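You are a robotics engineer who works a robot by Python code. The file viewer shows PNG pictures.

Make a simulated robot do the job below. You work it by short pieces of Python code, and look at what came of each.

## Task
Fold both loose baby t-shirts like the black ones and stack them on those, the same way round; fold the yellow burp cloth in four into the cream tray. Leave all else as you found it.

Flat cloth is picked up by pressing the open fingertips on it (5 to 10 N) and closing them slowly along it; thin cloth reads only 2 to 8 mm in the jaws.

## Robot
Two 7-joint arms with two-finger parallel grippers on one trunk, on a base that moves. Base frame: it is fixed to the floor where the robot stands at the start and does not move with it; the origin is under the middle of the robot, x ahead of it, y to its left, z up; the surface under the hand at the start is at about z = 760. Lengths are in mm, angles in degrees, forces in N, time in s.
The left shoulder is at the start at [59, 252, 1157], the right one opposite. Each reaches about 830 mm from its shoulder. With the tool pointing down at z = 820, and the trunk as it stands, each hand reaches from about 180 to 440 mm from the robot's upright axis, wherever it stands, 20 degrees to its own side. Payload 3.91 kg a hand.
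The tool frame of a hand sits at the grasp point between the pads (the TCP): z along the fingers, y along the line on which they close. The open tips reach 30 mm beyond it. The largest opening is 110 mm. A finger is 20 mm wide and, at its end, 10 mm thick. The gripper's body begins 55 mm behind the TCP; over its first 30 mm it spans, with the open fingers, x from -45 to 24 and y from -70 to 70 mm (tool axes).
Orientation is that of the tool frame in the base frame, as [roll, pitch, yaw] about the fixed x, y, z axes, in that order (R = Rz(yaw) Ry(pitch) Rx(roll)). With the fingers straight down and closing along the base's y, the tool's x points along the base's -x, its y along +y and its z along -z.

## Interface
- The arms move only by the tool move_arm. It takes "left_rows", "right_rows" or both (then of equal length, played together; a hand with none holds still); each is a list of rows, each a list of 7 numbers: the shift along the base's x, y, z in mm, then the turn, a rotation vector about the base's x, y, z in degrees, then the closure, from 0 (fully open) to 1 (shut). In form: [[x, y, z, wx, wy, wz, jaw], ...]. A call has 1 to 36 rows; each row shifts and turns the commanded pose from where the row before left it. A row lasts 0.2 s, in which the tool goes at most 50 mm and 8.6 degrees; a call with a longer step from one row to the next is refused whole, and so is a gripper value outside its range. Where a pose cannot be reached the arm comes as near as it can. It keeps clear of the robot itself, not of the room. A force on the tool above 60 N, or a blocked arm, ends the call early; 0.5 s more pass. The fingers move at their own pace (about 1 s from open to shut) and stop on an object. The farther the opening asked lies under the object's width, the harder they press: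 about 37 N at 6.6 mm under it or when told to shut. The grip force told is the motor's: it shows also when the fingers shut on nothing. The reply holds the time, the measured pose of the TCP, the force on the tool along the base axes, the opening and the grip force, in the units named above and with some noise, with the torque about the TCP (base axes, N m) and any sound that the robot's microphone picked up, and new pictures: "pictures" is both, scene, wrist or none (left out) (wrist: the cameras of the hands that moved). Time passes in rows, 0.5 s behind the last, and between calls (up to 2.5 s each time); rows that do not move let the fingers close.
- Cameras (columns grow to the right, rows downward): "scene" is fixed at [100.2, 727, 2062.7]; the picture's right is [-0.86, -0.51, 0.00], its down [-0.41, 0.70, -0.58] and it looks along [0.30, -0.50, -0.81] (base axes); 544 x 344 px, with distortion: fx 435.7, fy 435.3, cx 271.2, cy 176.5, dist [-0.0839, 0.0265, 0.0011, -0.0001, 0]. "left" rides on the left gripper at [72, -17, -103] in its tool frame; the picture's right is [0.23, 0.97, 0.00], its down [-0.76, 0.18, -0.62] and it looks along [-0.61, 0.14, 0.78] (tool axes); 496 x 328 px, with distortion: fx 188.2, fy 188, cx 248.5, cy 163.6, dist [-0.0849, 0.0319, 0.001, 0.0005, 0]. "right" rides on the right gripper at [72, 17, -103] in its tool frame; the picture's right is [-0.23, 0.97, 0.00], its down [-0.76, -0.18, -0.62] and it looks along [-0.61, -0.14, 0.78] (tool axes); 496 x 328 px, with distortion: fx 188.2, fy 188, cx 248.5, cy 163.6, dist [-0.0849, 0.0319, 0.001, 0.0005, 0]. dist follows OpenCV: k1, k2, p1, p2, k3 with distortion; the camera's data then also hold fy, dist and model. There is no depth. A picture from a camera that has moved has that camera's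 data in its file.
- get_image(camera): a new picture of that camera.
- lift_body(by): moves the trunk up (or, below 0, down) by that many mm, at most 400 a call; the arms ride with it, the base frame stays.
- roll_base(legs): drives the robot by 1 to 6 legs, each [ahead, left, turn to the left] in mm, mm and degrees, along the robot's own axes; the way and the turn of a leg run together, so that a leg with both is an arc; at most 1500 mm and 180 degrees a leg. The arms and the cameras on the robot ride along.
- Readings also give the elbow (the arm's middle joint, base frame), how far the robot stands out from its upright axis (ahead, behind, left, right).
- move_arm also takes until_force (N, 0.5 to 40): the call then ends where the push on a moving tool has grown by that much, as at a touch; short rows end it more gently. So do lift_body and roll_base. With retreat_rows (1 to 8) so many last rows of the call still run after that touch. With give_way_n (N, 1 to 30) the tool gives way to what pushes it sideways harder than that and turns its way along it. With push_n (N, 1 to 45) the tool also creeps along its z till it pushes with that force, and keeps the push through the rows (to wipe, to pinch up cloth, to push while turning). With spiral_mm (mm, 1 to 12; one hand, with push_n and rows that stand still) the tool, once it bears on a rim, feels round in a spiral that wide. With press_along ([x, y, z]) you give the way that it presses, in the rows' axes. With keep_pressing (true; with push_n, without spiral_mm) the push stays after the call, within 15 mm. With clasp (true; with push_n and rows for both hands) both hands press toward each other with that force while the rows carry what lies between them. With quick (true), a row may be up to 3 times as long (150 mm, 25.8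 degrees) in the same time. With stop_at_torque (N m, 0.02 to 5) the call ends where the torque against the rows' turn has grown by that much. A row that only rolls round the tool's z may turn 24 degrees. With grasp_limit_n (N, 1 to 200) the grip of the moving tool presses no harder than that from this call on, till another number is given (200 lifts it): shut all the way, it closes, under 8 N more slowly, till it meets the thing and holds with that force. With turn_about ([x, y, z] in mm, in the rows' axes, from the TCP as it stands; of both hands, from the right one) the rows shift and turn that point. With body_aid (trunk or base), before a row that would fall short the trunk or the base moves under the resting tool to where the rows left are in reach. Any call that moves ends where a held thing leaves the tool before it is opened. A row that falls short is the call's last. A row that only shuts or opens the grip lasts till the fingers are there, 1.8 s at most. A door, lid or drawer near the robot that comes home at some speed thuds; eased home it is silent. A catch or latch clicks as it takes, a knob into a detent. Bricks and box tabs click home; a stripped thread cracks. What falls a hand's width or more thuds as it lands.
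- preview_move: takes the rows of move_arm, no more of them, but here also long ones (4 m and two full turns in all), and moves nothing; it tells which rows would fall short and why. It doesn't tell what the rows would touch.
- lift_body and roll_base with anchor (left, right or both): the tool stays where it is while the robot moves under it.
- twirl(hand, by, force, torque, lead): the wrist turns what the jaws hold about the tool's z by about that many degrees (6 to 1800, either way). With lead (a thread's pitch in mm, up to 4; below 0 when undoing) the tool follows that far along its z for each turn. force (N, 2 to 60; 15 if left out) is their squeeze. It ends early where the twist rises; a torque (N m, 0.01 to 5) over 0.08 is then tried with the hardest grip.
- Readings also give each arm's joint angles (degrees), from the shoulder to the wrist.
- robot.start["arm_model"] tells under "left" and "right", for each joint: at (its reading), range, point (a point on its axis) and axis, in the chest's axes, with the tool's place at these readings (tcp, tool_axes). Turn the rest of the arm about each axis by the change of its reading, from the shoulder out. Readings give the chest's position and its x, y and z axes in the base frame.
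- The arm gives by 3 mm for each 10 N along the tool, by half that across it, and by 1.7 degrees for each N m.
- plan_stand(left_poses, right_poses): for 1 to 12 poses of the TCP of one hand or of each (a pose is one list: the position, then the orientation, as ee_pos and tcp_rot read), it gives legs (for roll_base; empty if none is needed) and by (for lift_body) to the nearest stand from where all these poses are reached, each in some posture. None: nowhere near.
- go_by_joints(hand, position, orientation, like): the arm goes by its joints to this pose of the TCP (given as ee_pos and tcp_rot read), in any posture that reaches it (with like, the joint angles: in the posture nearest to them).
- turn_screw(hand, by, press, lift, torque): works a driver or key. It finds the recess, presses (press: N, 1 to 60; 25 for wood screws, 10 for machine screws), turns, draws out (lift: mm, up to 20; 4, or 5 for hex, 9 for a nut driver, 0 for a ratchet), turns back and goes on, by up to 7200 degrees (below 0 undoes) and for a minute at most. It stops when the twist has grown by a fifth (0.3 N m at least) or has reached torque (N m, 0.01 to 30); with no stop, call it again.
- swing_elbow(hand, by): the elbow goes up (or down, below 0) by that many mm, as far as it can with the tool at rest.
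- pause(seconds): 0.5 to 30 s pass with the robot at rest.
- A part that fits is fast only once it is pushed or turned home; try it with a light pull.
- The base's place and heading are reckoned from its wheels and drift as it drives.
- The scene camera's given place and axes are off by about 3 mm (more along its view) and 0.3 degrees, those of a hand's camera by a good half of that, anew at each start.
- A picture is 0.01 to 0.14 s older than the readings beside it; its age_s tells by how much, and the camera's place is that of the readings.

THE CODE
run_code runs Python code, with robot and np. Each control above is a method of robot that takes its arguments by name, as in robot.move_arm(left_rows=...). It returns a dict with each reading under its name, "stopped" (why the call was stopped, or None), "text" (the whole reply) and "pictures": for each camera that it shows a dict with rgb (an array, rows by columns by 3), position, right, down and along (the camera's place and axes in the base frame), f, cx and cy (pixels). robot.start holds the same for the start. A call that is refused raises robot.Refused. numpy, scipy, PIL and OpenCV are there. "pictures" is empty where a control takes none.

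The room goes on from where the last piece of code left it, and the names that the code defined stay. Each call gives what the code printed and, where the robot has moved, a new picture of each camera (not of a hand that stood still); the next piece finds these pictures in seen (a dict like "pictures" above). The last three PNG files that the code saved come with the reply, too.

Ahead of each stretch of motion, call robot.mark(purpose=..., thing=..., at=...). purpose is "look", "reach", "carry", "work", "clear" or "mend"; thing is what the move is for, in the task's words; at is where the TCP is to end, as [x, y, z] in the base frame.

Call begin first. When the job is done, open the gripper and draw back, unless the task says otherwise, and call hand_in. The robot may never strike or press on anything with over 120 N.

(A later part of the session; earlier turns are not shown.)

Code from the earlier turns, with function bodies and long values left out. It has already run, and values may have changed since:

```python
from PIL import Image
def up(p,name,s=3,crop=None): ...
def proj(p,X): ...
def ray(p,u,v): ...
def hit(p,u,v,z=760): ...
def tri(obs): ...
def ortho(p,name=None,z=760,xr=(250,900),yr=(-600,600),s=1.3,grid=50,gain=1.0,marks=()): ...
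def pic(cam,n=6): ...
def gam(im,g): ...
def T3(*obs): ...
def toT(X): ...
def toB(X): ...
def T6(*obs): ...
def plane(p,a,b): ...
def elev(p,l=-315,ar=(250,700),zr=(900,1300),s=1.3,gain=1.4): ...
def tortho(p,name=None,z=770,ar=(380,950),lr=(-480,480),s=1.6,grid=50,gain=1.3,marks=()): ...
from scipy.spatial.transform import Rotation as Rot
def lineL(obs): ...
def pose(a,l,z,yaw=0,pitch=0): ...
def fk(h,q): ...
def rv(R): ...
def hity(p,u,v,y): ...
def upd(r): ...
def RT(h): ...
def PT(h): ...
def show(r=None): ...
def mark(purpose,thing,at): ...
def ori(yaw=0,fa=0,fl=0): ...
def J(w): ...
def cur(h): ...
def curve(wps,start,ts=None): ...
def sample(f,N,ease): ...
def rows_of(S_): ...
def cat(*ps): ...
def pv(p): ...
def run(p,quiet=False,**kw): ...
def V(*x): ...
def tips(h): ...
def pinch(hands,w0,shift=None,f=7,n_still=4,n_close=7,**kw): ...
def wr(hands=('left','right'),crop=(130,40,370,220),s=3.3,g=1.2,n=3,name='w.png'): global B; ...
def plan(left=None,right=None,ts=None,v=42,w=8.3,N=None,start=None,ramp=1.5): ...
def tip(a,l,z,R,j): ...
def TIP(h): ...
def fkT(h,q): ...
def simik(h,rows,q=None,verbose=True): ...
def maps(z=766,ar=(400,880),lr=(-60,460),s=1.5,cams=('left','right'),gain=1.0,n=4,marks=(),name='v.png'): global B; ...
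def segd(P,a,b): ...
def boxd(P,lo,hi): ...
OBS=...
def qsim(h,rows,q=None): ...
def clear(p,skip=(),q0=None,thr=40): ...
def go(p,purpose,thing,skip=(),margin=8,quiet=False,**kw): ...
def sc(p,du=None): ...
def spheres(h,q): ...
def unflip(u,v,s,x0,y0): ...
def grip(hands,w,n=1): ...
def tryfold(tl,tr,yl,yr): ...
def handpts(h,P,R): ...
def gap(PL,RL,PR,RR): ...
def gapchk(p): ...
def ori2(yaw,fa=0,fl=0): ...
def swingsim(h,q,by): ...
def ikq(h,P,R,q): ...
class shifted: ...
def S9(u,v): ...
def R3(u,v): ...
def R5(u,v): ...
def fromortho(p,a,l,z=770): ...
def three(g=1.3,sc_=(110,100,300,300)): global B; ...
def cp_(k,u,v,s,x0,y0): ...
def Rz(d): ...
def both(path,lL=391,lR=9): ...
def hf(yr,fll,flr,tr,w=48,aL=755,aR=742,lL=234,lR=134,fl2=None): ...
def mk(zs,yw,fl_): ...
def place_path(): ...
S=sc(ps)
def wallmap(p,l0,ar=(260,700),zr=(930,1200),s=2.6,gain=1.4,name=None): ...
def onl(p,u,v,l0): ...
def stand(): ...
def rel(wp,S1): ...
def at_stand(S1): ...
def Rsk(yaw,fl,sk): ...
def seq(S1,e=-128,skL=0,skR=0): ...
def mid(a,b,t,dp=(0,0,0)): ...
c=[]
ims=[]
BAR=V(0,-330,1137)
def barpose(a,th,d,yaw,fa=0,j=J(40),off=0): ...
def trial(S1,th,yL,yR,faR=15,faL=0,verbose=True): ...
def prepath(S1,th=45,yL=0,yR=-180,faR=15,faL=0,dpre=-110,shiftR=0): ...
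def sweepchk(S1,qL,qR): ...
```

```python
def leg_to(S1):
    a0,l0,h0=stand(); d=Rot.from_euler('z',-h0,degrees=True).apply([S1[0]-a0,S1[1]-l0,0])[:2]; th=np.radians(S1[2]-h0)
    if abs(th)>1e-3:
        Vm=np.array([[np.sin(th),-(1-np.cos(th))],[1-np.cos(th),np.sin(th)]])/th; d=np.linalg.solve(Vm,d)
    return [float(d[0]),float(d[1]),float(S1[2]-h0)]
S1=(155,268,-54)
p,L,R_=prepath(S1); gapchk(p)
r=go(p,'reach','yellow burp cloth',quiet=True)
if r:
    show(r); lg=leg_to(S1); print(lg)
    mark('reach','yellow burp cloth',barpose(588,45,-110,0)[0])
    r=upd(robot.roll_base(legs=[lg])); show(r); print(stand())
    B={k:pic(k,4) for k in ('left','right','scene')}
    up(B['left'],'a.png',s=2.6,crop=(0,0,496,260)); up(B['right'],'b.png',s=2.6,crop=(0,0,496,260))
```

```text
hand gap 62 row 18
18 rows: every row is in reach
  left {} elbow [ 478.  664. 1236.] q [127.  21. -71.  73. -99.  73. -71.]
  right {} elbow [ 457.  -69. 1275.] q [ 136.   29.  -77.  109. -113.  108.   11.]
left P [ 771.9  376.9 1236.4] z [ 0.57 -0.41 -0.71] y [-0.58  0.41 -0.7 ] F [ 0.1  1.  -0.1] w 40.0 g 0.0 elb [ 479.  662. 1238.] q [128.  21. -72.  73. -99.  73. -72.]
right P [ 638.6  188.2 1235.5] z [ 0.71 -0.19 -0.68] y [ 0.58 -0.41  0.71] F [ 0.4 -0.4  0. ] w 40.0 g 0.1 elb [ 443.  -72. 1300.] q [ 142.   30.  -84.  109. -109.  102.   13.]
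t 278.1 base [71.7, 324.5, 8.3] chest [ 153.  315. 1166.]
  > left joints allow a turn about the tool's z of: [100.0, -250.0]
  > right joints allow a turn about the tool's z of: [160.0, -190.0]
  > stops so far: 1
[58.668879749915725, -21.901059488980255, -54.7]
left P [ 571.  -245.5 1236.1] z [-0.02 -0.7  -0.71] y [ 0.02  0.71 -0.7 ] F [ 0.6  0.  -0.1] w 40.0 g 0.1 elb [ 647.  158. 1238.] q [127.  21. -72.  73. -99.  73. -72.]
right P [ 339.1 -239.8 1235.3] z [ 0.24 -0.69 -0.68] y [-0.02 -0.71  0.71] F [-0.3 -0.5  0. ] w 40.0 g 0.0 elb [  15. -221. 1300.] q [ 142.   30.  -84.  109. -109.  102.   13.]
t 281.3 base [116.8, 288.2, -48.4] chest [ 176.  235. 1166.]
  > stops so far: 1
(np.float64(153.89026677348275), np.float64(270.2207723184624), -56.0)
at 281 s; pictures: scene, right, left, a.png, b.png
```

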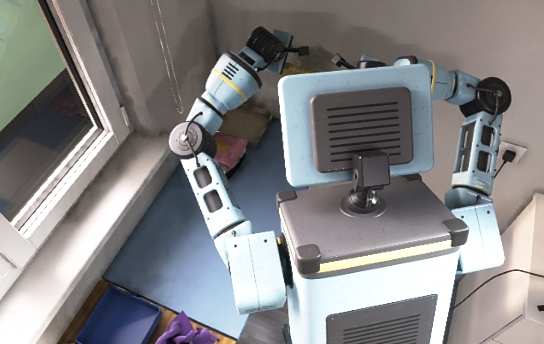

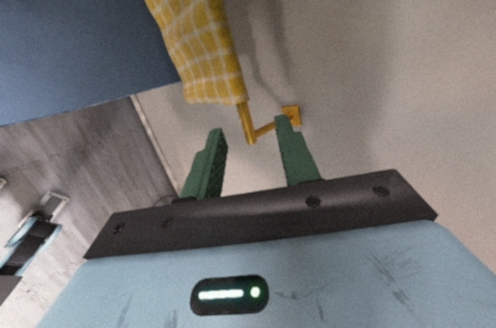

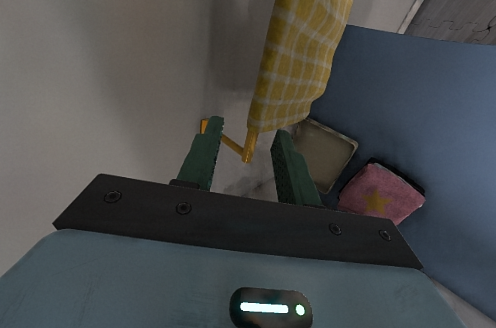

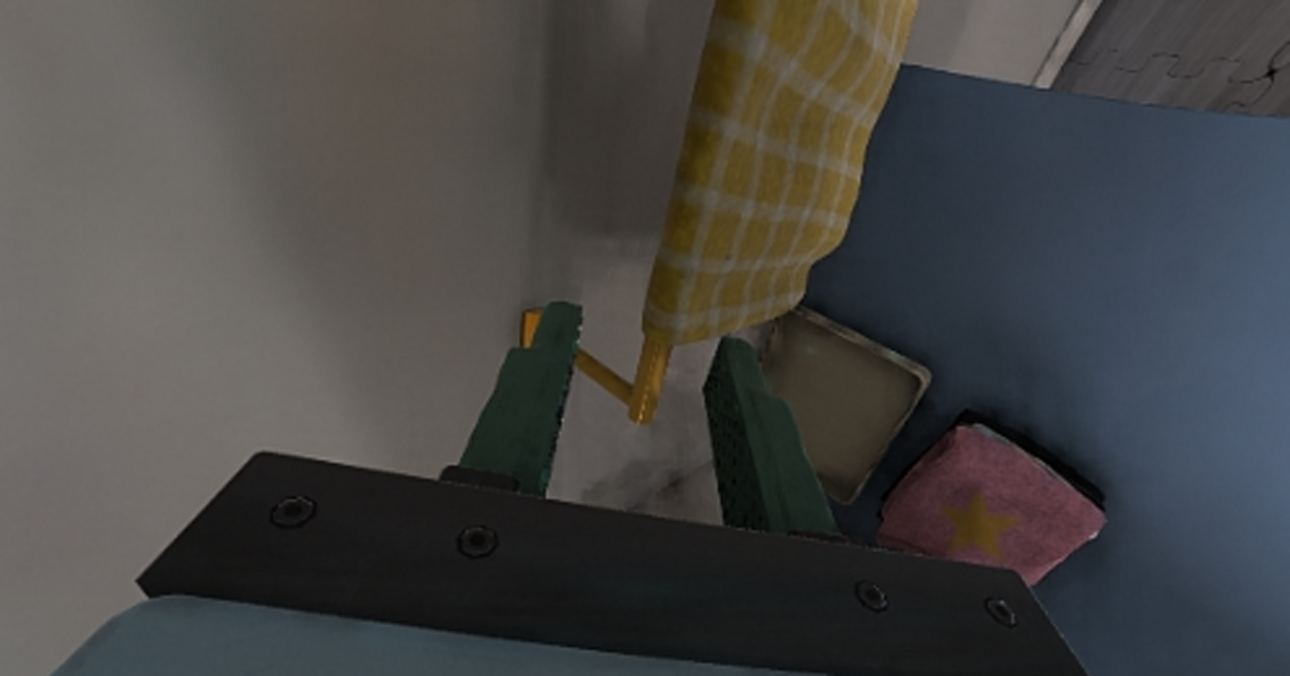

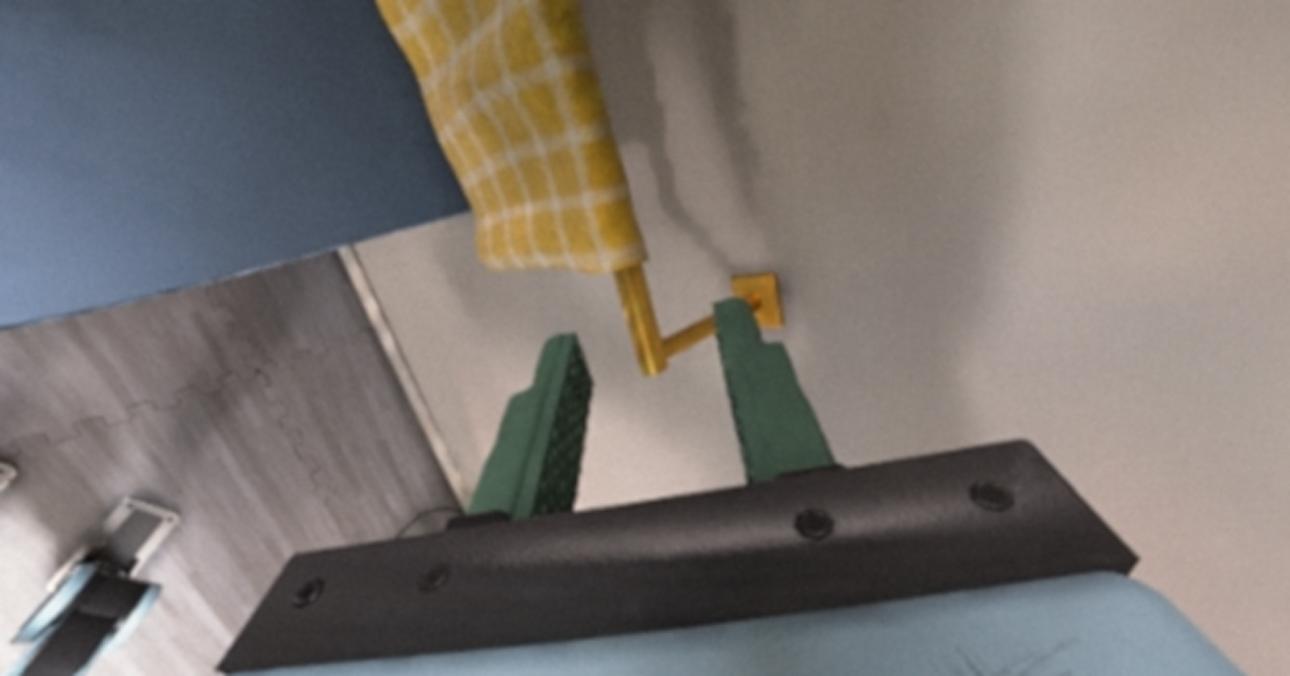

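```python
U45=V(0,-.7071,-.7071); N45=V(0,.7071,-.7071)
def onbar(p,u,v):
    o,d=ray(p,u,v); o=toT(o); d=toT(d); X=o+d*((BAR-o)@U45)/(d@U45); return round(X[0],1),round((X-BAR)@N45,1)
Lc,Rc=B['left'],B['right']; s=2.6
print('left: bar end',onbar(Lc,641/s,424/s),'bar at cloth edge',onbar(Lc,645/s,337/s),onbar(Lc,672/s,343/s))
print('right: bar end',onbar(Rc,654/s,375/s),'bar at cloth edge',onbar(Rc,615/s,270/s),onbar(Rc,644/s,264/s))
print('table edge L',toT(hit(Lc,905/s,65/s,759)).round(),toT(hit(Lc,1289/s,118/s,759)).round())
print('table edge R',toT(hit(Rc,470/s,212/s,759)).round(),toT(hit(Rc,1/s,328/s,759)).round())
print('tray',[toT(hit(Lc,u/s,v/s,805)).round() for u,v in[(803,304),(932,370),(850,505)]])
print('plate R',onl(Rc,757/s,300/s,-425),'plate L',onl(Lc,535/s,328/s,-425))
X,e=tri([(Rc,757/s,300/s),(S,380,70.5)]); print(toT(X).round(),e)
X,e=tri([(Rc,654/s,372/s),(S,258+1040/9,32+522/9)]); print(toT(X).round(),e)
X,e=tri([(Lc,641/s,420/s),(S,258+88/9,32+262/9)]); print(toT(X).round(),e)
up(Lc,'a.png',s=8,crop=(190,80,330,180)); up(Rc,'b.png',s=8,crop=(175,60,315,160))
```

```text
left: bar end (np.float64(673.7), np.float64(9.6)) bar at cloth edge (np.float64(616.5), np.float64(-0.0)) (np.float64(617.1), np.float64(14.8))
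right: bar end (np.float64(301.0), np.float64(6.5)) bar at cloth edge (np.float64(359.4), np.float64(12.5)) (np.float64(358.7), np.float64(-2.3))
table edge L [ 442. -402.  759.] [ 438. -144.  759.]
table edge R [ 429. -420.  759.] [424. -41. 759.]
tray [array([ 676., -386.,  805.]), array([ 675., -235.,  805.]), array([ 865., -231.,  805.])]
plate R [ 312. -425. 1130.] plate L [ 658. -425. 1136.]
[ 301. -466. 1101.] [2.8, 2.8]
[ 296. -337. 1125.] [4.2, 4.2]
[ 634. -293. 1169.] [2.2, 2.2]
at 281 s; pictures: a.png, b.png
```

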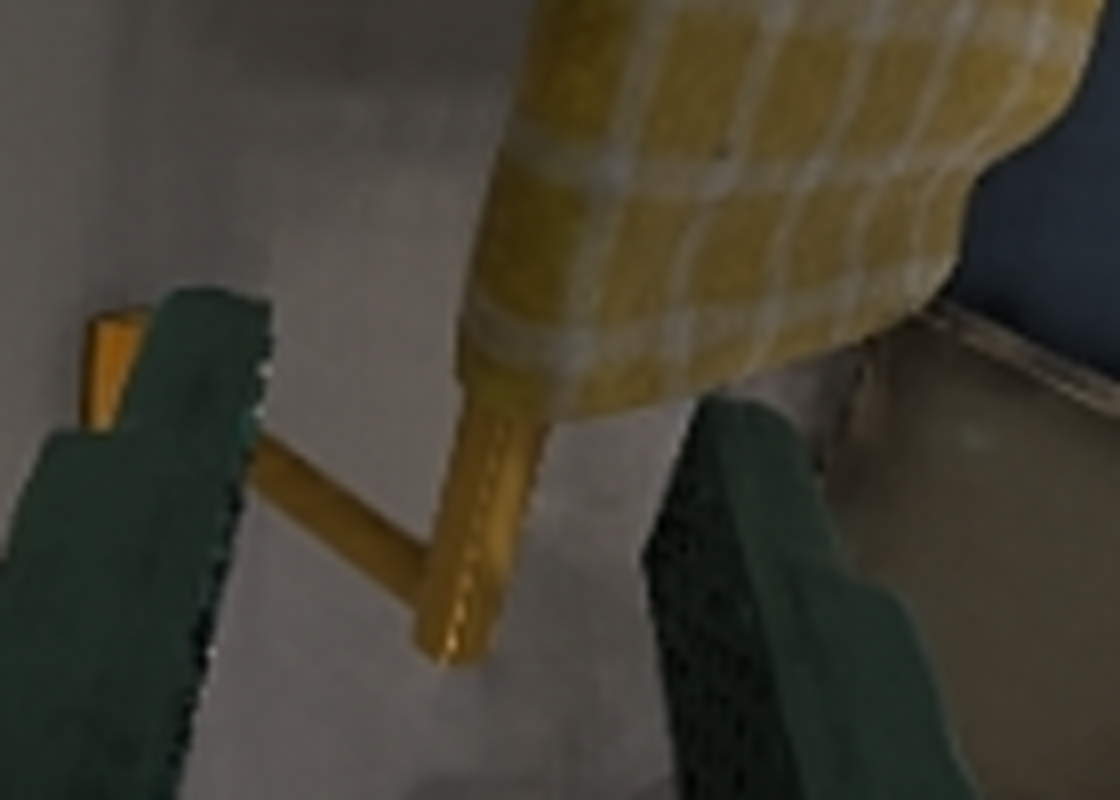

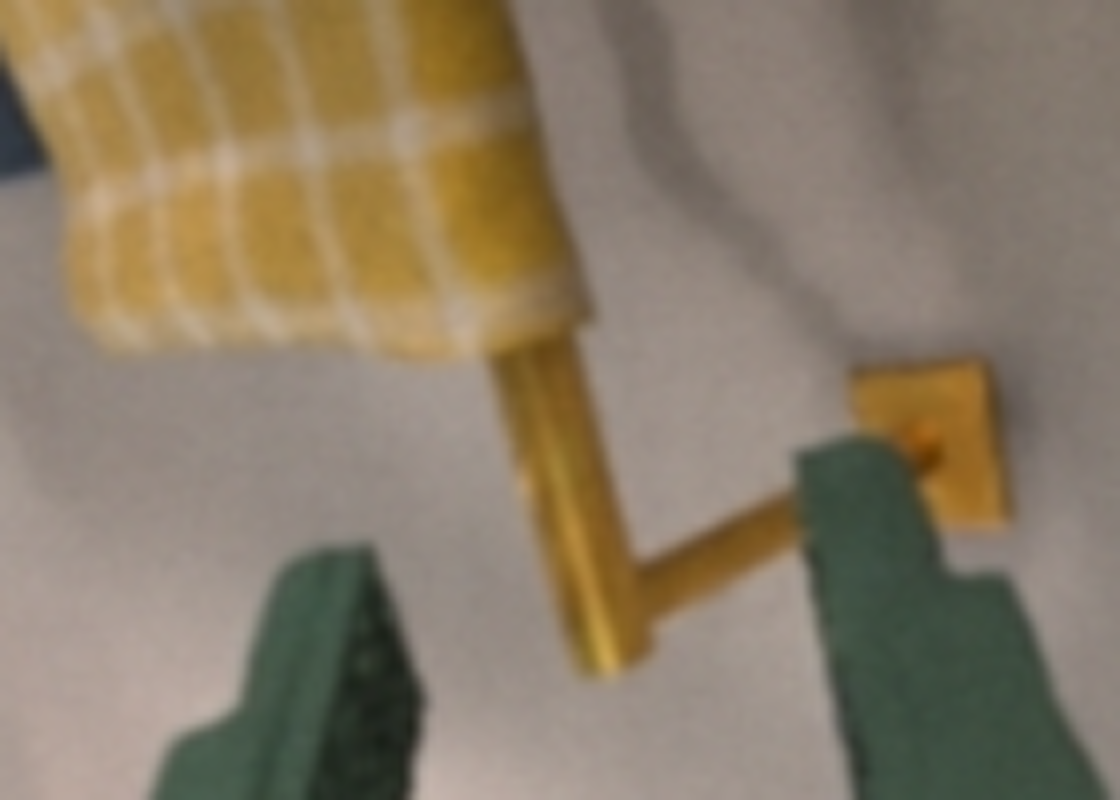

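```python
def barpose(a,th,d,yaw,fa=0,j=J(40),off=0,bl=-321):
    R=Rot.from_rotvec([-th,0,0],degrees=True).as_matrix()@ori(yaw,fa,0)
    u=V(0,-np.sin(np.radians(th)),-np.cos(np.radians(th))); n=V(0,np.cos(np.radians(th)),-np.sin(np.radians(th)))
    X=V(a,bl,1137)+u*d+n*off
    return tip(X[0],X[1],X[2],R,j)
p=plan(left=[barpose(597,45,-20,0,0,J(34),off=1)],right=[barpose(373,45,-20,-180,8,J(34),off=-1)],v=30)
gapchk(p)
r=go(p,'reach','yellow burp cloth, top fold',skip=('cloth',))
if r:
    B2={k:pic(k,5) for k in ('left','right')}
    up(B2['left'],'a.png',s=6,crop=(180,40,350,190)); up(B2['right'],'b.png',s=6,crop=(160,40,330,190))
```

```text
hand gap 43 row 5
5 rows: every row is in reach
  left {} elbow [ 639.  138. 1206.] q [ 122.   18.  -74.   66. -102.   65.  -75.]
  right {} elbow [  45. -228. 1272.] q [ 136.   26.  -91.  100. -115.   99.   11.]
left P [ 596.9 -285.2 1171.1] z [-0.   -0.71 -0.71] y [ 0.    0.71 -0.71] F [0.3 0.6 0.1] w 34.0 g 0.2 elb [ 639.  139. 1205.] q [ 122.   18.  -74.   66. -102.   65.  -76.]
right P [ 368.2 -286.9 1172.8] z [ 0.14 -0.7  -0.7 ] y [-0.   -0.71  0.71] F [-0.2 -0.3  0. ] w 34.0 g 0.1 elb [  44. -229. 1270.] q [ 136.   26.  -91.  100. -115.   99.   10.]
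t 282.9 base [116.8, 288.2, -48.4] chest [ 177.  236. 1166.]
  > left joints allow a turn about the tool's z of: [90.0, -270.0]
  > right joints allow a turn about the tool's z of: [170.0, -190.0]
  > stops so far: 1
at 283 s; pictures: scene, right, left, a.png, b.png
```

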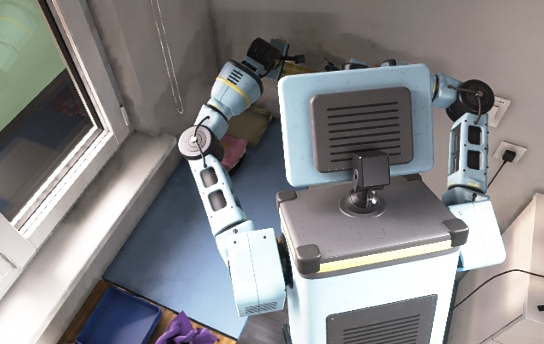

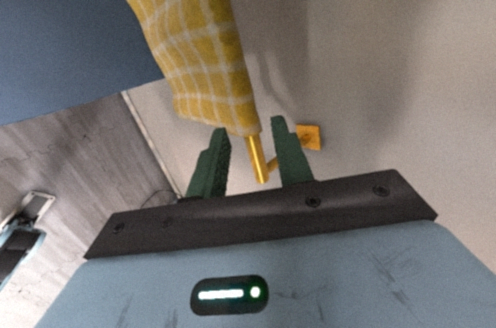

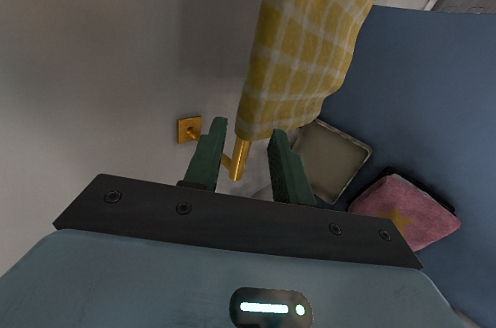

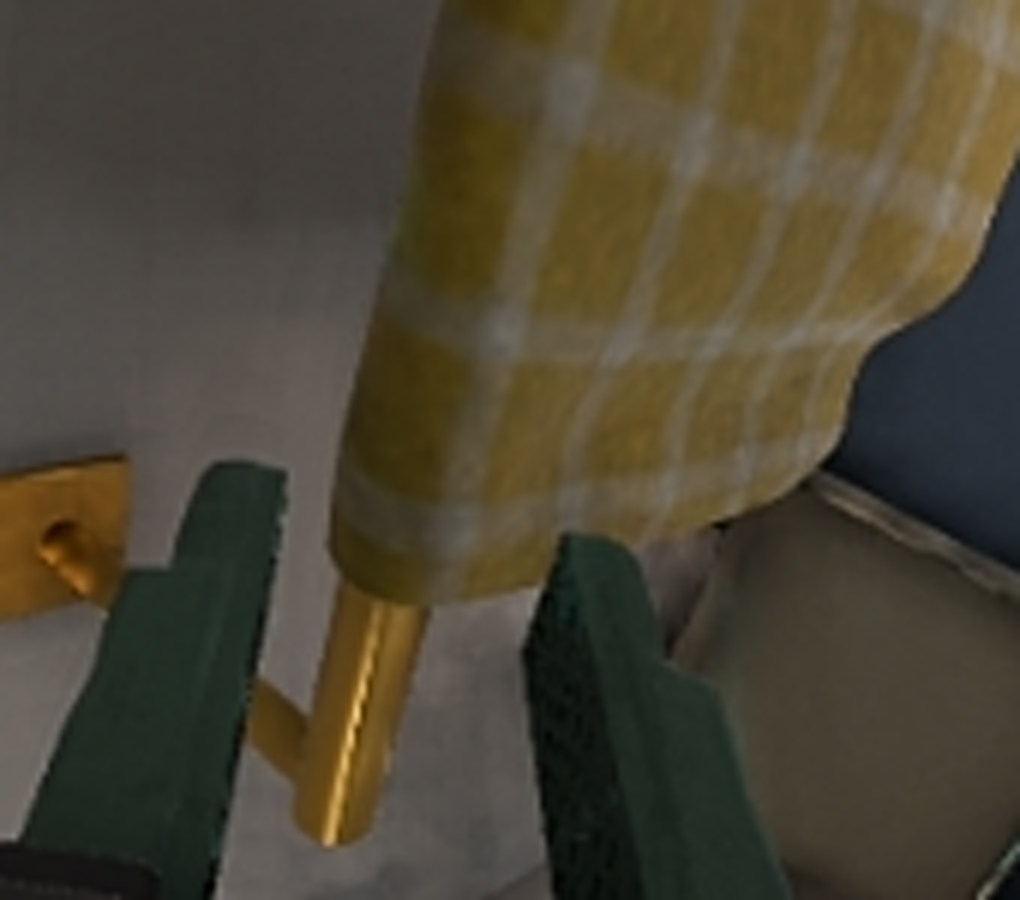

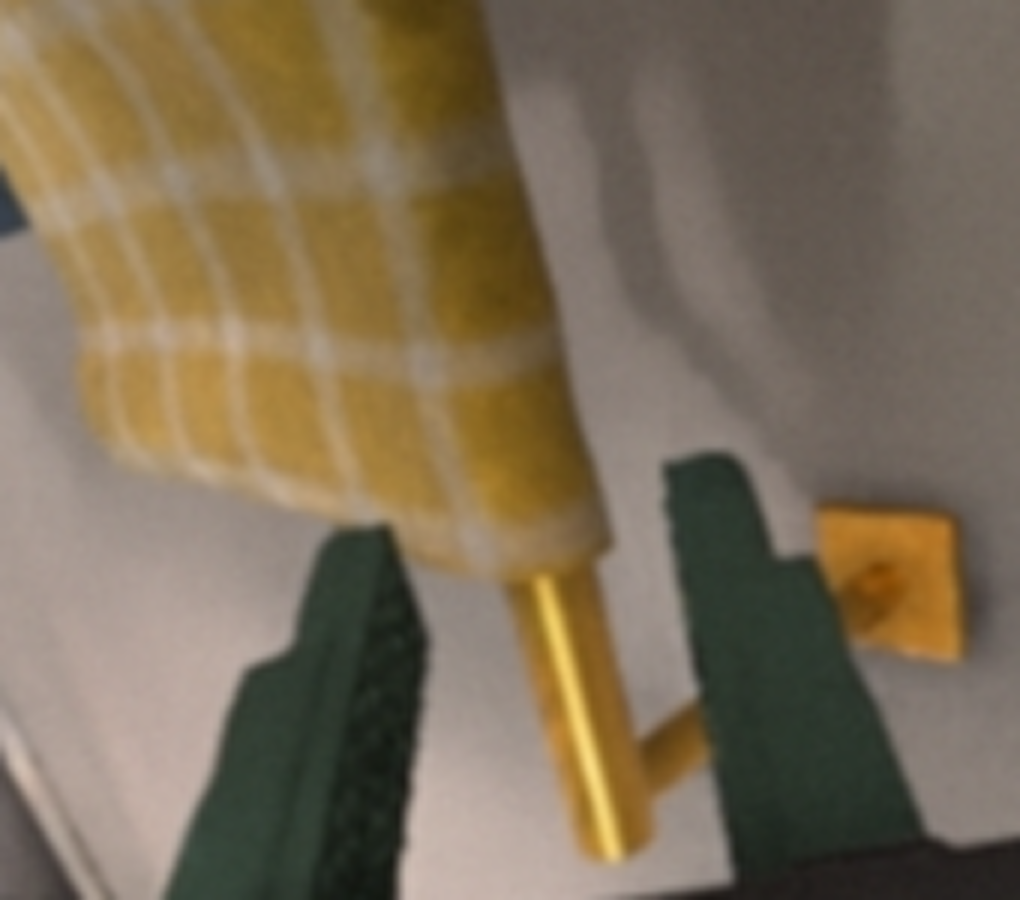

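```python
BAR=V(0,-321,1137)
def rep(nm,obs):
    X,e=tri(obs); X=toT(X); print(nm,X.round(1),'d',round((X-BAR)@U45,1),'n',round((X-BAR)@N45,1),e)
def c1(u,v,x0,y0,s): return (u/s+x0,v/s+y0)
L2,R2=B2['left'],B2['right']
rep('L bar end top',[(Lc,*c1(452,667,190,80,8)),(L2,*c1(332,848,180,40,6))])
rep('L cloth edge back',[(Lc,*c1(460,380,190,80,8)),(L2,*c1(332,555,180,40,6))])
rep('L cross1',[(Lc,*c1(572,350,190,80,8)),(L2,*c1(458,522,180,40,6))])
rep('L cross2',[(Lc,*c1(612,182,190,80,8)),(L2,*c1(503,335,180,40,6))])
rep('R bar end top',[(Rc,*c1(603,678,175,60,8)),(R2,*c1(612,862,160,40,6))])
rep('R cloth edge back',[(Rc,*c1(592,320,175,60,8)),(R2,*c1(610,548,160,40,6))])
rep('R cross1',[(Rc,*c1(462,325,175,60,8)),(R2,*c1(480,548,160,40,6))])
rep('R cross2',[(Rc,*c1(408,135,175,60,8)),(R2,*c1(425,365,160,40,6))])
print('L bar sides',onbar(L2,*c1(340,590,180,40,6)),onbar(L2,*c1(432,607,180,40,6)),'cloth back',onbar(L2,*c1(332,555,180,40,6)))
print('R bar sides',onbar(R2,*c1(508,590,160,40,6)),onbar(R2,*c1(596,565,160,40,6)),'cloth back',onbar(R2,*c1(610,548,160,40,6)))
for h in('left','right'): X=TIP(h); print(h,X.round(1),'d',round((X-BAR)@U45,1),'n',round((X-BAR)@N45,1))
# where the model puts the fingertip corners in the pictures
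for h,P_,x0 in(('left',L2,180),('right',R2,160)):
    print(h,[((proj(P_,toB(TIP(h)+RT(h)@V(x,y,0)))-V(x0,40,0)[:2])*6).round().tolist() for x in(10,-10) for y in(-17,17)])
```

```text
L bar end top [ 668.2 -318.  1136.8] d -2.0 n 2.3 [0.3, 0.3]
L cloth edge back [ 614.4 -332.6 1136.4] d 8.6 n -7.8 [0.3, 0.3]
L cross1 [ 615.8 -334.  1103.8] d 32.7 n 14.3 [0.1, 0.1]
L cross2 [ 568.1 -308.8 1141. ] d -11.5 n 5.8 [0.9, 0.9]
R bar end top [ 300.9 -324.1 1131.9] d 5.8 n 1.4 [0.4, 0.4]
R cloth edge back [ 360.  -334.4 1138.4] d 8.5 n -10.4 [0.2, 0.2]
R cross1 [ 364.2 -320.1 1123.5] d 8.9 n 10.2 [0.0, 0.0]
R cross2 [ 394.2 -319.3 1123.5] d 8.3 n 10.7 [0.2, 0.2]
L bar sides (np.float64(615.2), np.float64(-6.1)) (np.float64(615.0), np.float64(8.7)) cloth back (np.float64(609.4), np.float64(-8.4))
R bar sides (np.float64(359.8), np.float64(6.1)) (np.float64(360.9), np.float64(-8.0)) cloth back (np.float64(363.2), np.float64(-10.6))
left [ 596.9 -306.4 1149.9] d -19.5 n 1.2
right [ 372.5 -307.9 1151.8] d -19.7 n -1.2
left [[299.0, 466.0], [556.0, 521.0], [274.0, 598.0], [513.0, 644.0]]
right [[387.0, 511.0], [644.0, 456.0], [429.0, 636.0], [668.0, 589.0]]
at 283 s; pictures: none, as the robot has not moved
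```

```python
p=plan(left=[barpose(600,45,-6,0,0,J(34),off=5),barpose(600,45,6,0,0,J(34),off=7)],right=[barpose(371,45,-3,-180,8,J(34),off=3),barpose(371,45,11,-180,8,J(34),off=5)],v=12)
r=go(p,'reach','yellow burp cloth, top fold',skip=('cloth',),until_force=8)
if r:
    B3={k:pic(k,4) for k in ('left','right')}
    up(B3['left'],'a.png',s=6,crop=(180,40,350,190)); up(B3['right'],'b.png',s=6,crop=(160,40,330,190))
```

```text
4 rows: every row is in reach
  left {} elbow [ 632.  129. 1195.] q [ 120.   16.  -75.   62. -103.   63.  -77.]
  right {} elbow [  39. -235. 1256.] q [ 133.   27.  -93.  100. -118.   96.   10.]
left P [ 599.2 -298.7 1149. ] z [ 0.   -0.7  -0.71] y [-0.    0.71 -0.7 ] F [0.6 0.1 0. ] w 34.0 g 0.1 elb [ 631.  129. 1196.] q [ 120.   16.  -75.   62. -103.   64.  -77.]
right P [ 367.4 -304.  1147. ] z [ 0.14 -0.7  -0.7 ] y [ 0.   -0.71  0.71] F [-0.4 -0.2 -0.1] w 34.0 g 0.2 elb [  40. -234. 1256.] q [ 133.   27.  -93.  100. -118.   96.   10.]
t 284.8 base [116.8, 288.2, -48.4] chest [ 177.  236. 1166.]
  > left joints allow a turn about the tool's z of: [90.0, -270.0]
  > right joints allow a turn about the tool's z of: [170.0, -190.0]
  > stops so far: 1
at 285 s; pictures: scene, right, left, a.png, b.png
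```

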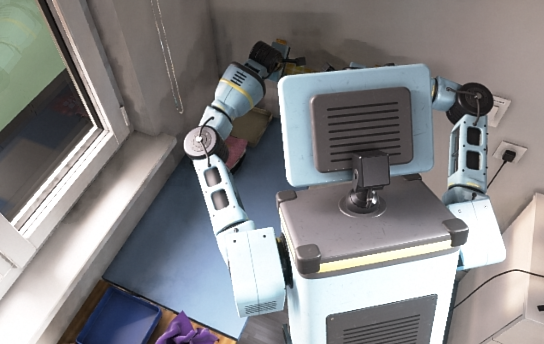

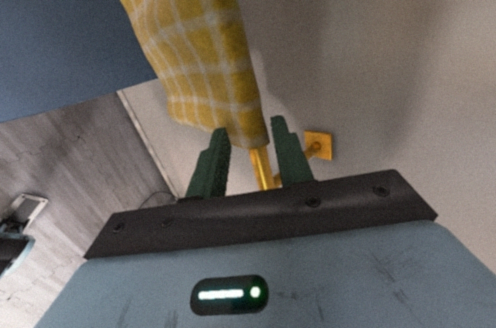

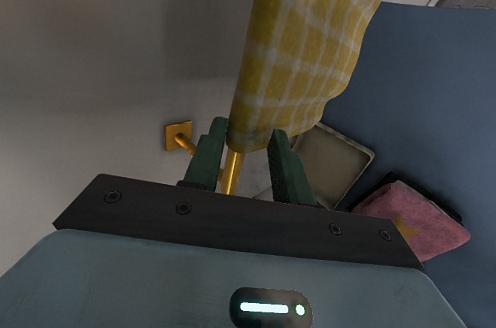

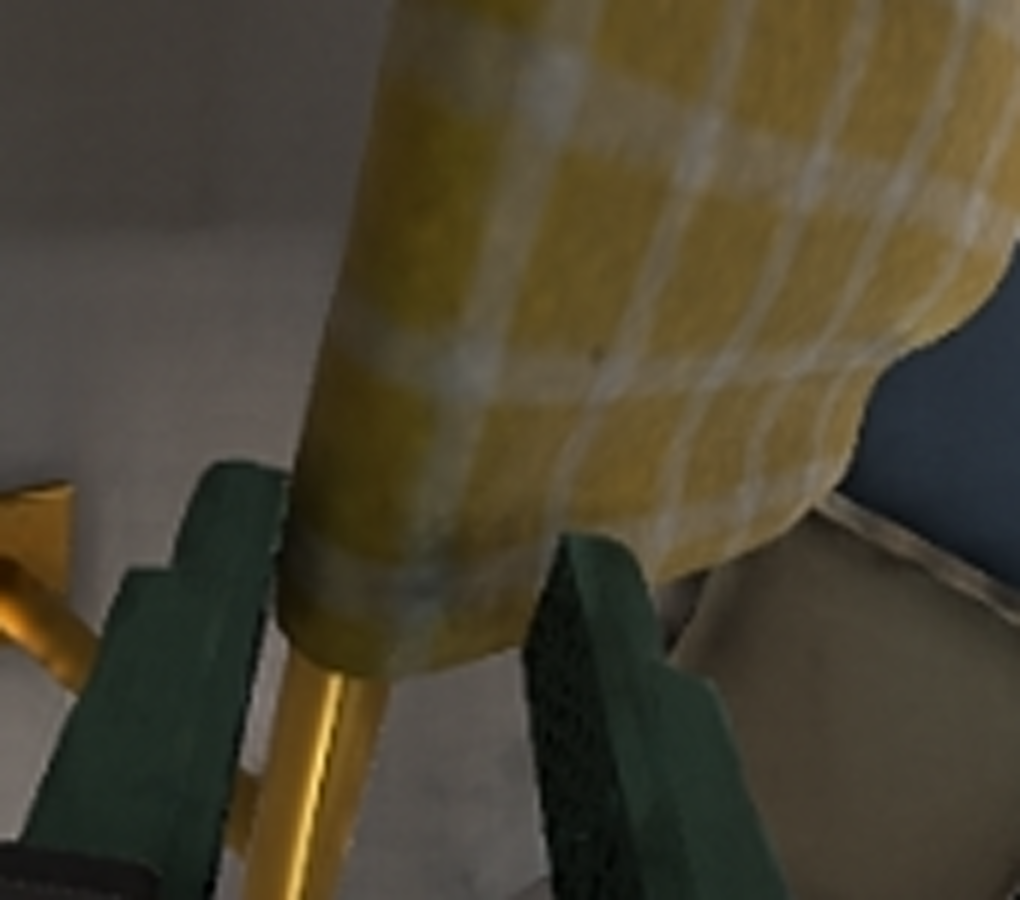

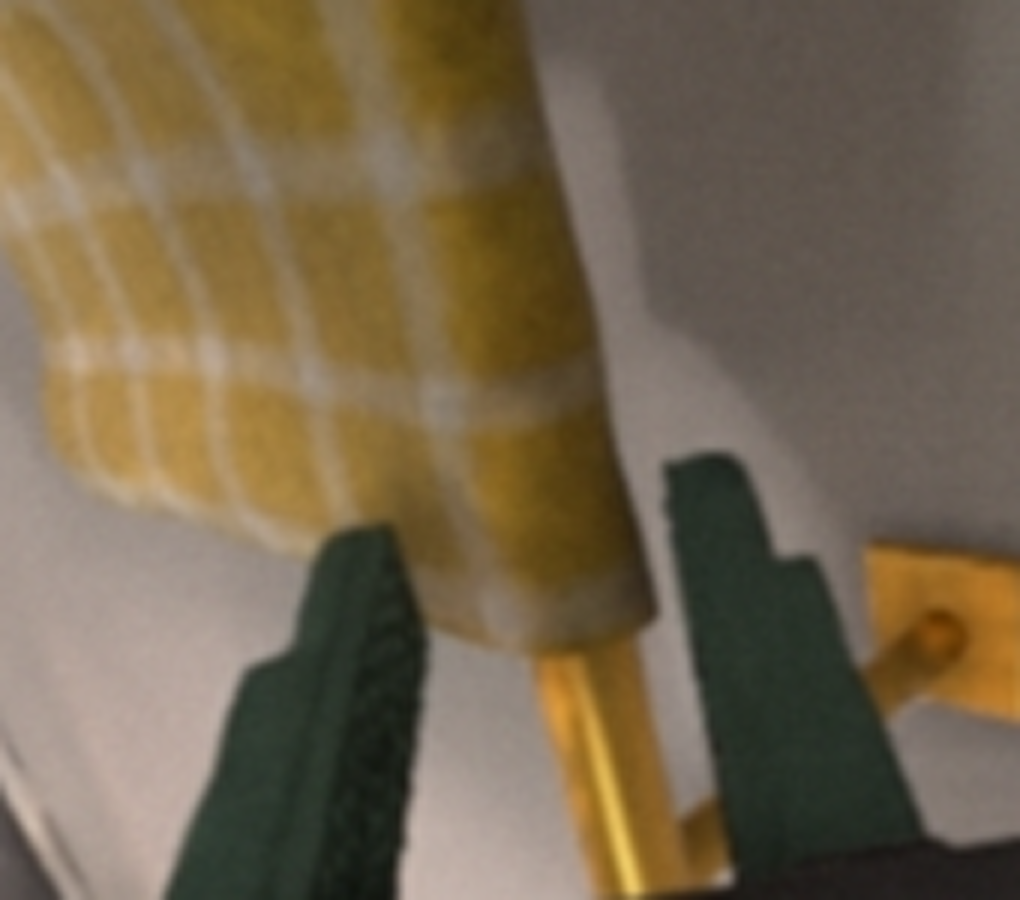

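```python
def rows_along(vec,n,w):
    s=toB(vec)/n; return [[float(s[0]),float(s[1]),float(s[2]),0,0,0,J(w)] for _ in range(n)]
rw=rows_along(V(0,0,0),3,34)+rows_along(U45*11,4,34)+rows_along(V(0,0,0),1,34)
mark('work','yellow burp cloth, even the flaps',PT('left')+U45*11)
r=run({'left_rows':rw,'right_rows':rw},push_n=3.5,press_along=[float(x) for x in toB(N45)])
for h in('left','right'): X=TIP(h); print(h,X.round(1),'d',round((X-BAR)@U45,1),'n',round((X-BAR)@N45,1))
B3={k:pic(k,4) for k in ('left','right')}
up(B3['left'],'a.png',s=6,crop=(180,40,350,190)); up(B3['right'],'b.png',s=6,crop=(160,40,330,190))
```

```text
left P [ 599.5 -304.9 1141.3] z [-0.   -0.71 -0.7 ] y [-0.    0.7  -0.71] F [ 0.8 -4.   5. ] w 31.4 g 3.9 elb [ 630.  126. 1190.] q [ 119.   16.  -75.   61. -103.   62.  -77.]
right P [ 366.9 -308.1 1135.1] z [ 0.14 -0.7  -0.7 ] y [ 0.   -0.7   0.71] F [-0.3 -3.   4.1] w 34.4 g 2.5 elb [  39. -236. 1249.] q [ 132.   27.  -93.  100. -120.   96.   10.]
t 286.9 base [116.8, 288.2, -48.4] chest [ 176.  235. 1166.]
  > left joints allow a turn about the tool's z of: [90.0, -270.0]
  > right joints allow a turn about the tool's z of: [180.0, -190.0]
  > stops so far: 1
left [ 599.5 -326.2 1120.2] d 15.6 n 8.2
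right [ 371.  -329.3 1114.2] d 22.0 n 10.3
at 288 s; pictures: scene, right, left, a.png, b.png
```

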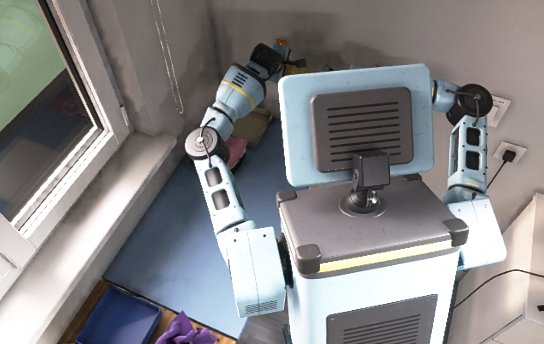

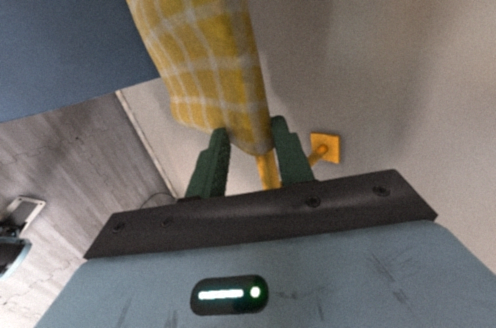

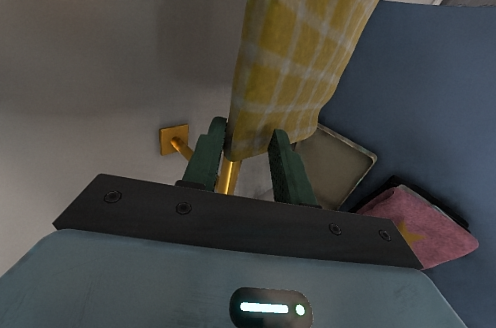

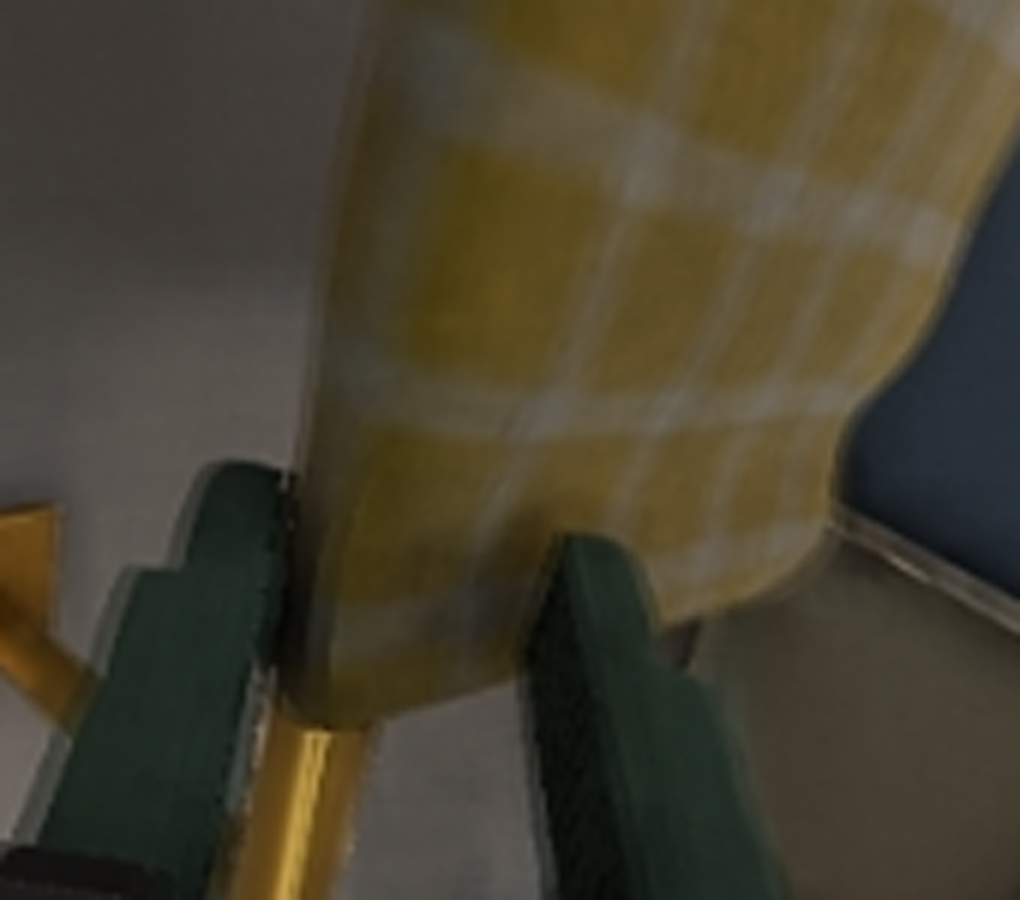

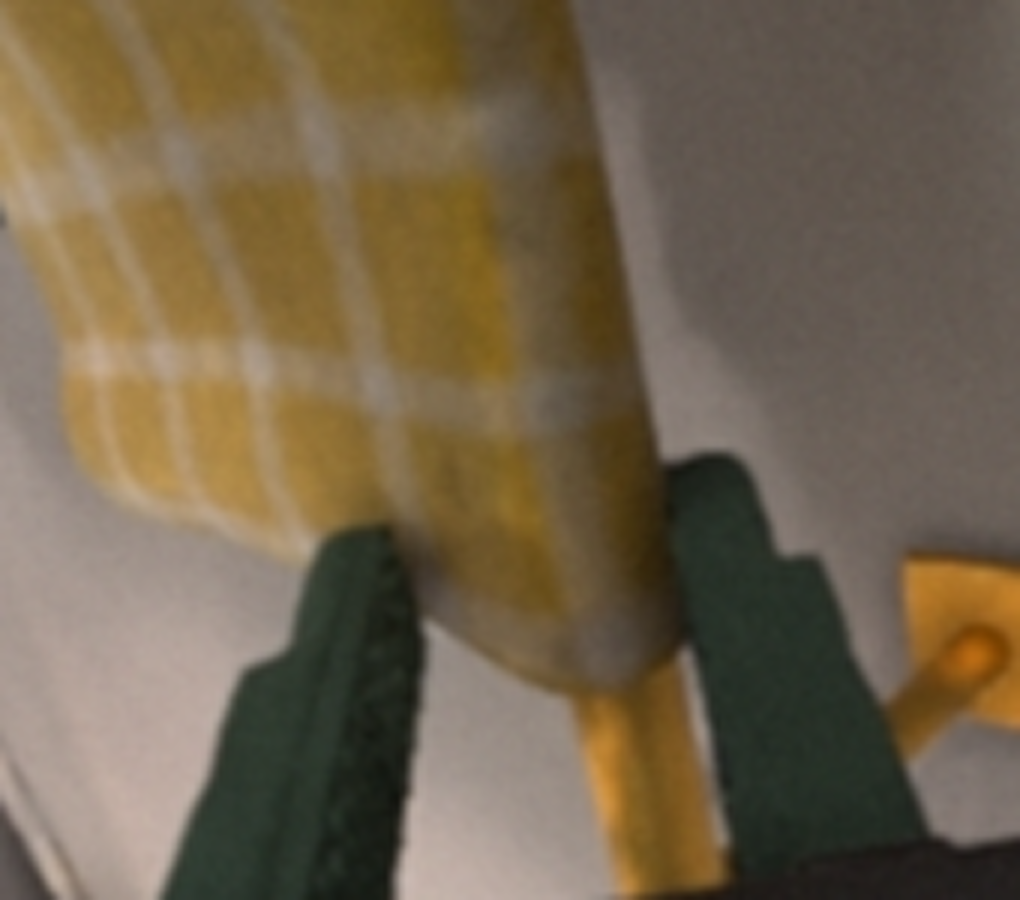

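```python
def crow(v,w): s=toB(v); return [float(s[0]),float(s[1]),float(s[2]),0,0,0,J(w)]
Lr=[crow(V(0,0,0),34)]+[crow(-N45*2.0,w) for w in (30,26,22,18)]+[crow(V(0,0,0),0)]
Rr_=[crow(U45*3,34)]+[crow(-N45*2.35,w) for w in (30,26,22,18)]+[crow(V(0,0,0),0)]
mark('work','yellow burp cloth, grip top fold',PT('left')-N45*8)
r=run({'left_rows':Lr,'right_rows':Rr_},grasp_limit_n=9)
for h in('left','right'): X=TIP(h); print(h,X.round(1),'d',round((X-BAR)@U45,1),'n',round((X-BAR)@N45,1))
B3={k:pic(k,3) for k in ('left','right')}
up(B3['left'],'a.png',s=5,crop=(170,40,350,200)); up(B3['right'],'b.png',s=5,crop=(150,40,330,200))
```

```text
left P [ 600.3 -309.2 1145.9] z [ 0.   -0.71 -0.7 ] y [-0.    0.7  -0.71] F [ 1.4 -3.6  3.2] w 18.5 g 10.1 elb [ 624.  122. 1193.] q [ 120.   14.  -75.   59. -103.   62.  -78.]
right P [ 367.4 -315.4 1139. ] z [ 0.13 -0.7  -0.7 ] y [ 0.01 -0.71  0.71] F [-0.5  0.5 -0.9] w 18.9 g 9.6 elb [  39. -236. 1250.] q [ 132.   28.  -93.   99. -119.   95.    9.]
t 289.8 base [116.8, 288.2, -48.4] chest [ 176.  235. 1166.]
  > left joints allow a turn about the tool's z of: [90.0, -260.0]
  > right joints allow a turn about the tool's z of: [180.0, -190.0]
  > stops so far: 1
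left [ 600.3 -330.6 1124.8] d 15.4 n 1.8
right [ 371.4 -336.4 1117.9] d 24.3 n 2.6
at 290 s; pictures: scene, right, left, a.png, b.png
```

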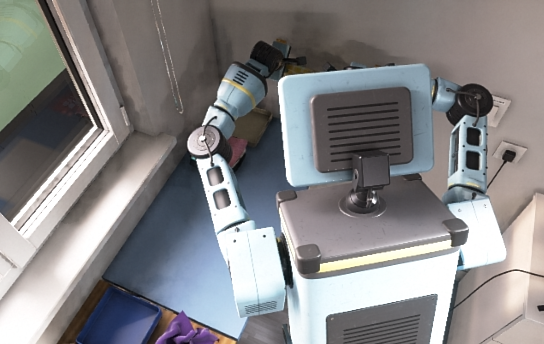

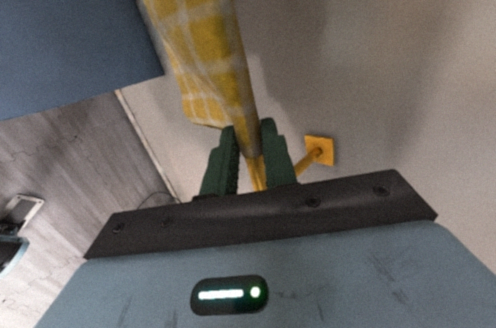

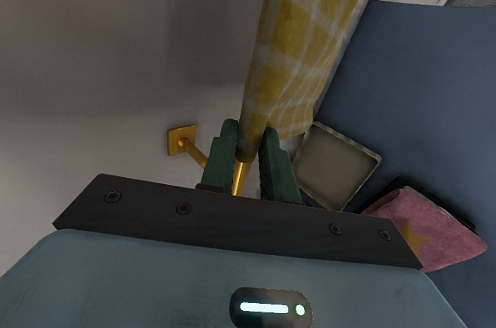

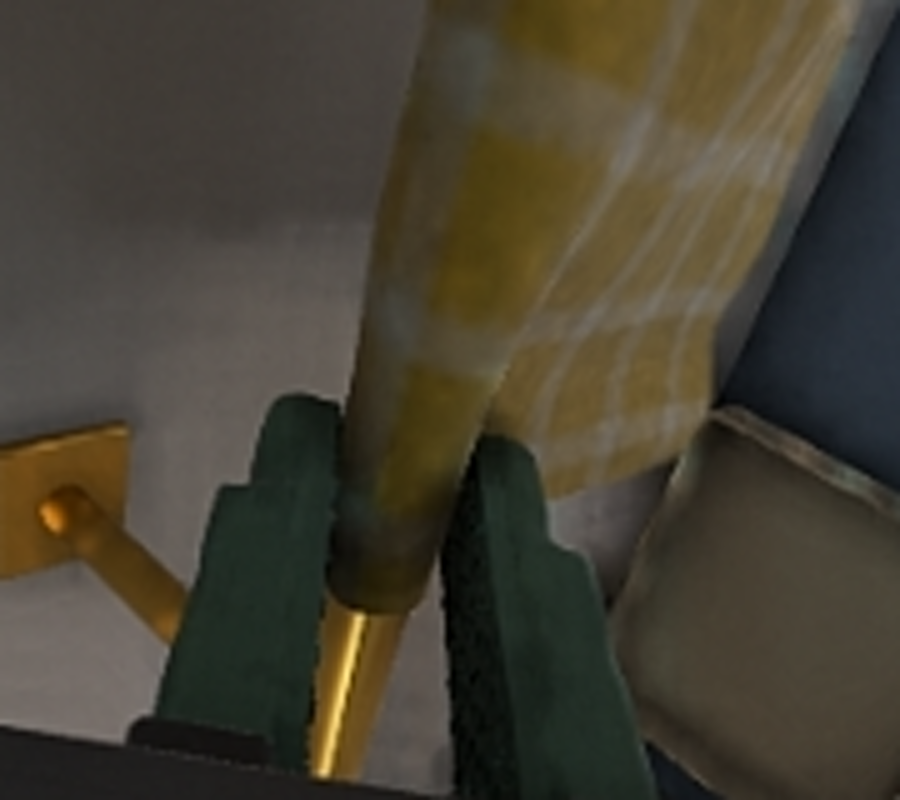

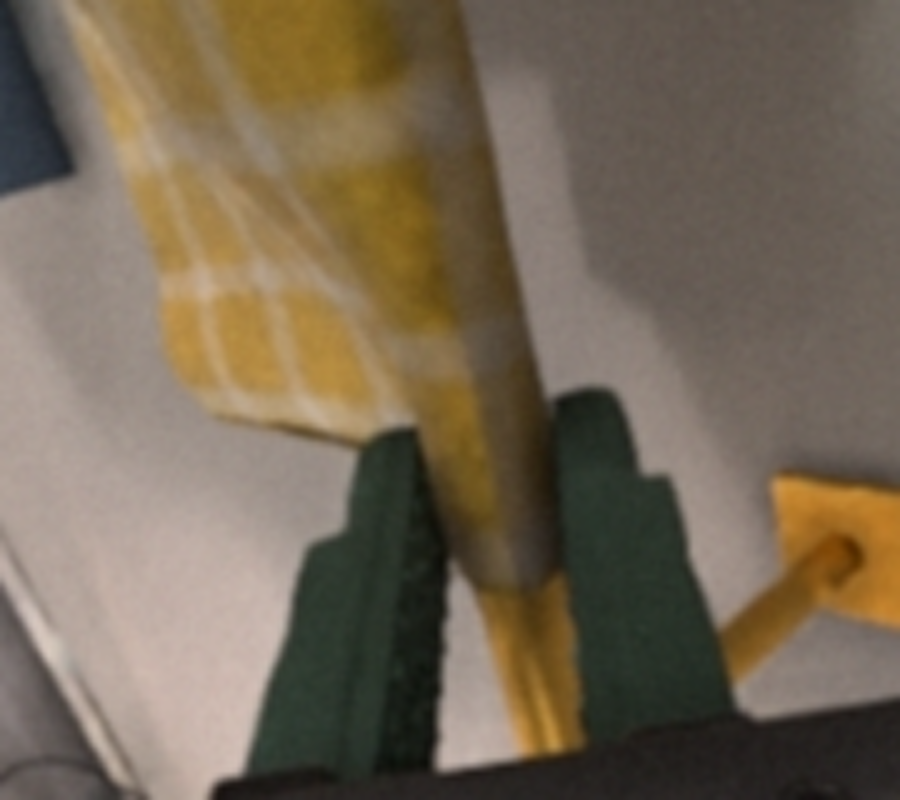

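```python
n=12
Lr=[crow(-U45*34/n-N45*(0.7 if i==0 else 0),0) for i in range(n)]+[crow(V(0,0,0),0)]
Rr_=[crow(-U45*40/n,0) for i in range(n)]+[crow(V(0,0,0),0)]
mark('carry','yellow burp cloth',PT('left')-U45*34)
r=run({'left_rows':Lr,'right_rows':Rr_})
print(r['stopped'])
for h in('left','right'): X=TIP(h); print(h,X.round(1),'d',round((X-BAR)@U45,1),'n',round((X-BAR)@N45,1))
B3={k:pic(k,3) for k in ('left','right')}
up(B3['left'],'a.png',s=5,crop=(170,20,370,200)); up(B3['right'],'b.png',s=5,crop=(130,20,330,200))
```

```text
STOPPED stopped in row 9 (right hand): the held thing left the tool; the commanded pose is now the measured one
left P [ 600.5 -292.3 1160.3] z [-0.   -0.71 -0.71] y [-0.    0.71 -0.71] F [ 0.5 -0.1 -0.1] w 10.0 g 11.1 elb [ 635.  133. 1200.] q [ 121.   17.  -74.   64. -102.   64.  -76.]
right P [ 368.1 -297.  1159.5] z [ 0.13 -0.7  -0.7 ] y [ 0.   -0.71  0.71] F [-0.2 -0.3  0. ] w 4.4 g 0.1 elb [  43. -232. 1261.] q [ 134.   26.  -92.  100. -117.   98.   10.]
t 292.3 base [116.8, 288.2, -48.4] chest [ 176.  236. 1166.]
  > left joints allow a turn about the tool's z of: [90.0, -270.0]
  > right joints allow a turn about the tool's z of: [170.0, -190.0]
  > stops so far: 1
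  > stopped in row 9 (right hand): the held thing left the tool; the commanded pose is now the measured one
stopped in row 9 (right hand): the held thing left the tool; the commanded pose is now the measured one
left [ 600.5 -313.5 1139.1] d -6.8 n 3.8
right [ 372.1 -318.1 1138.5] d -3.2 n 1.0
at 293 s; pictures: scene, right, left, a.png, b.png
```

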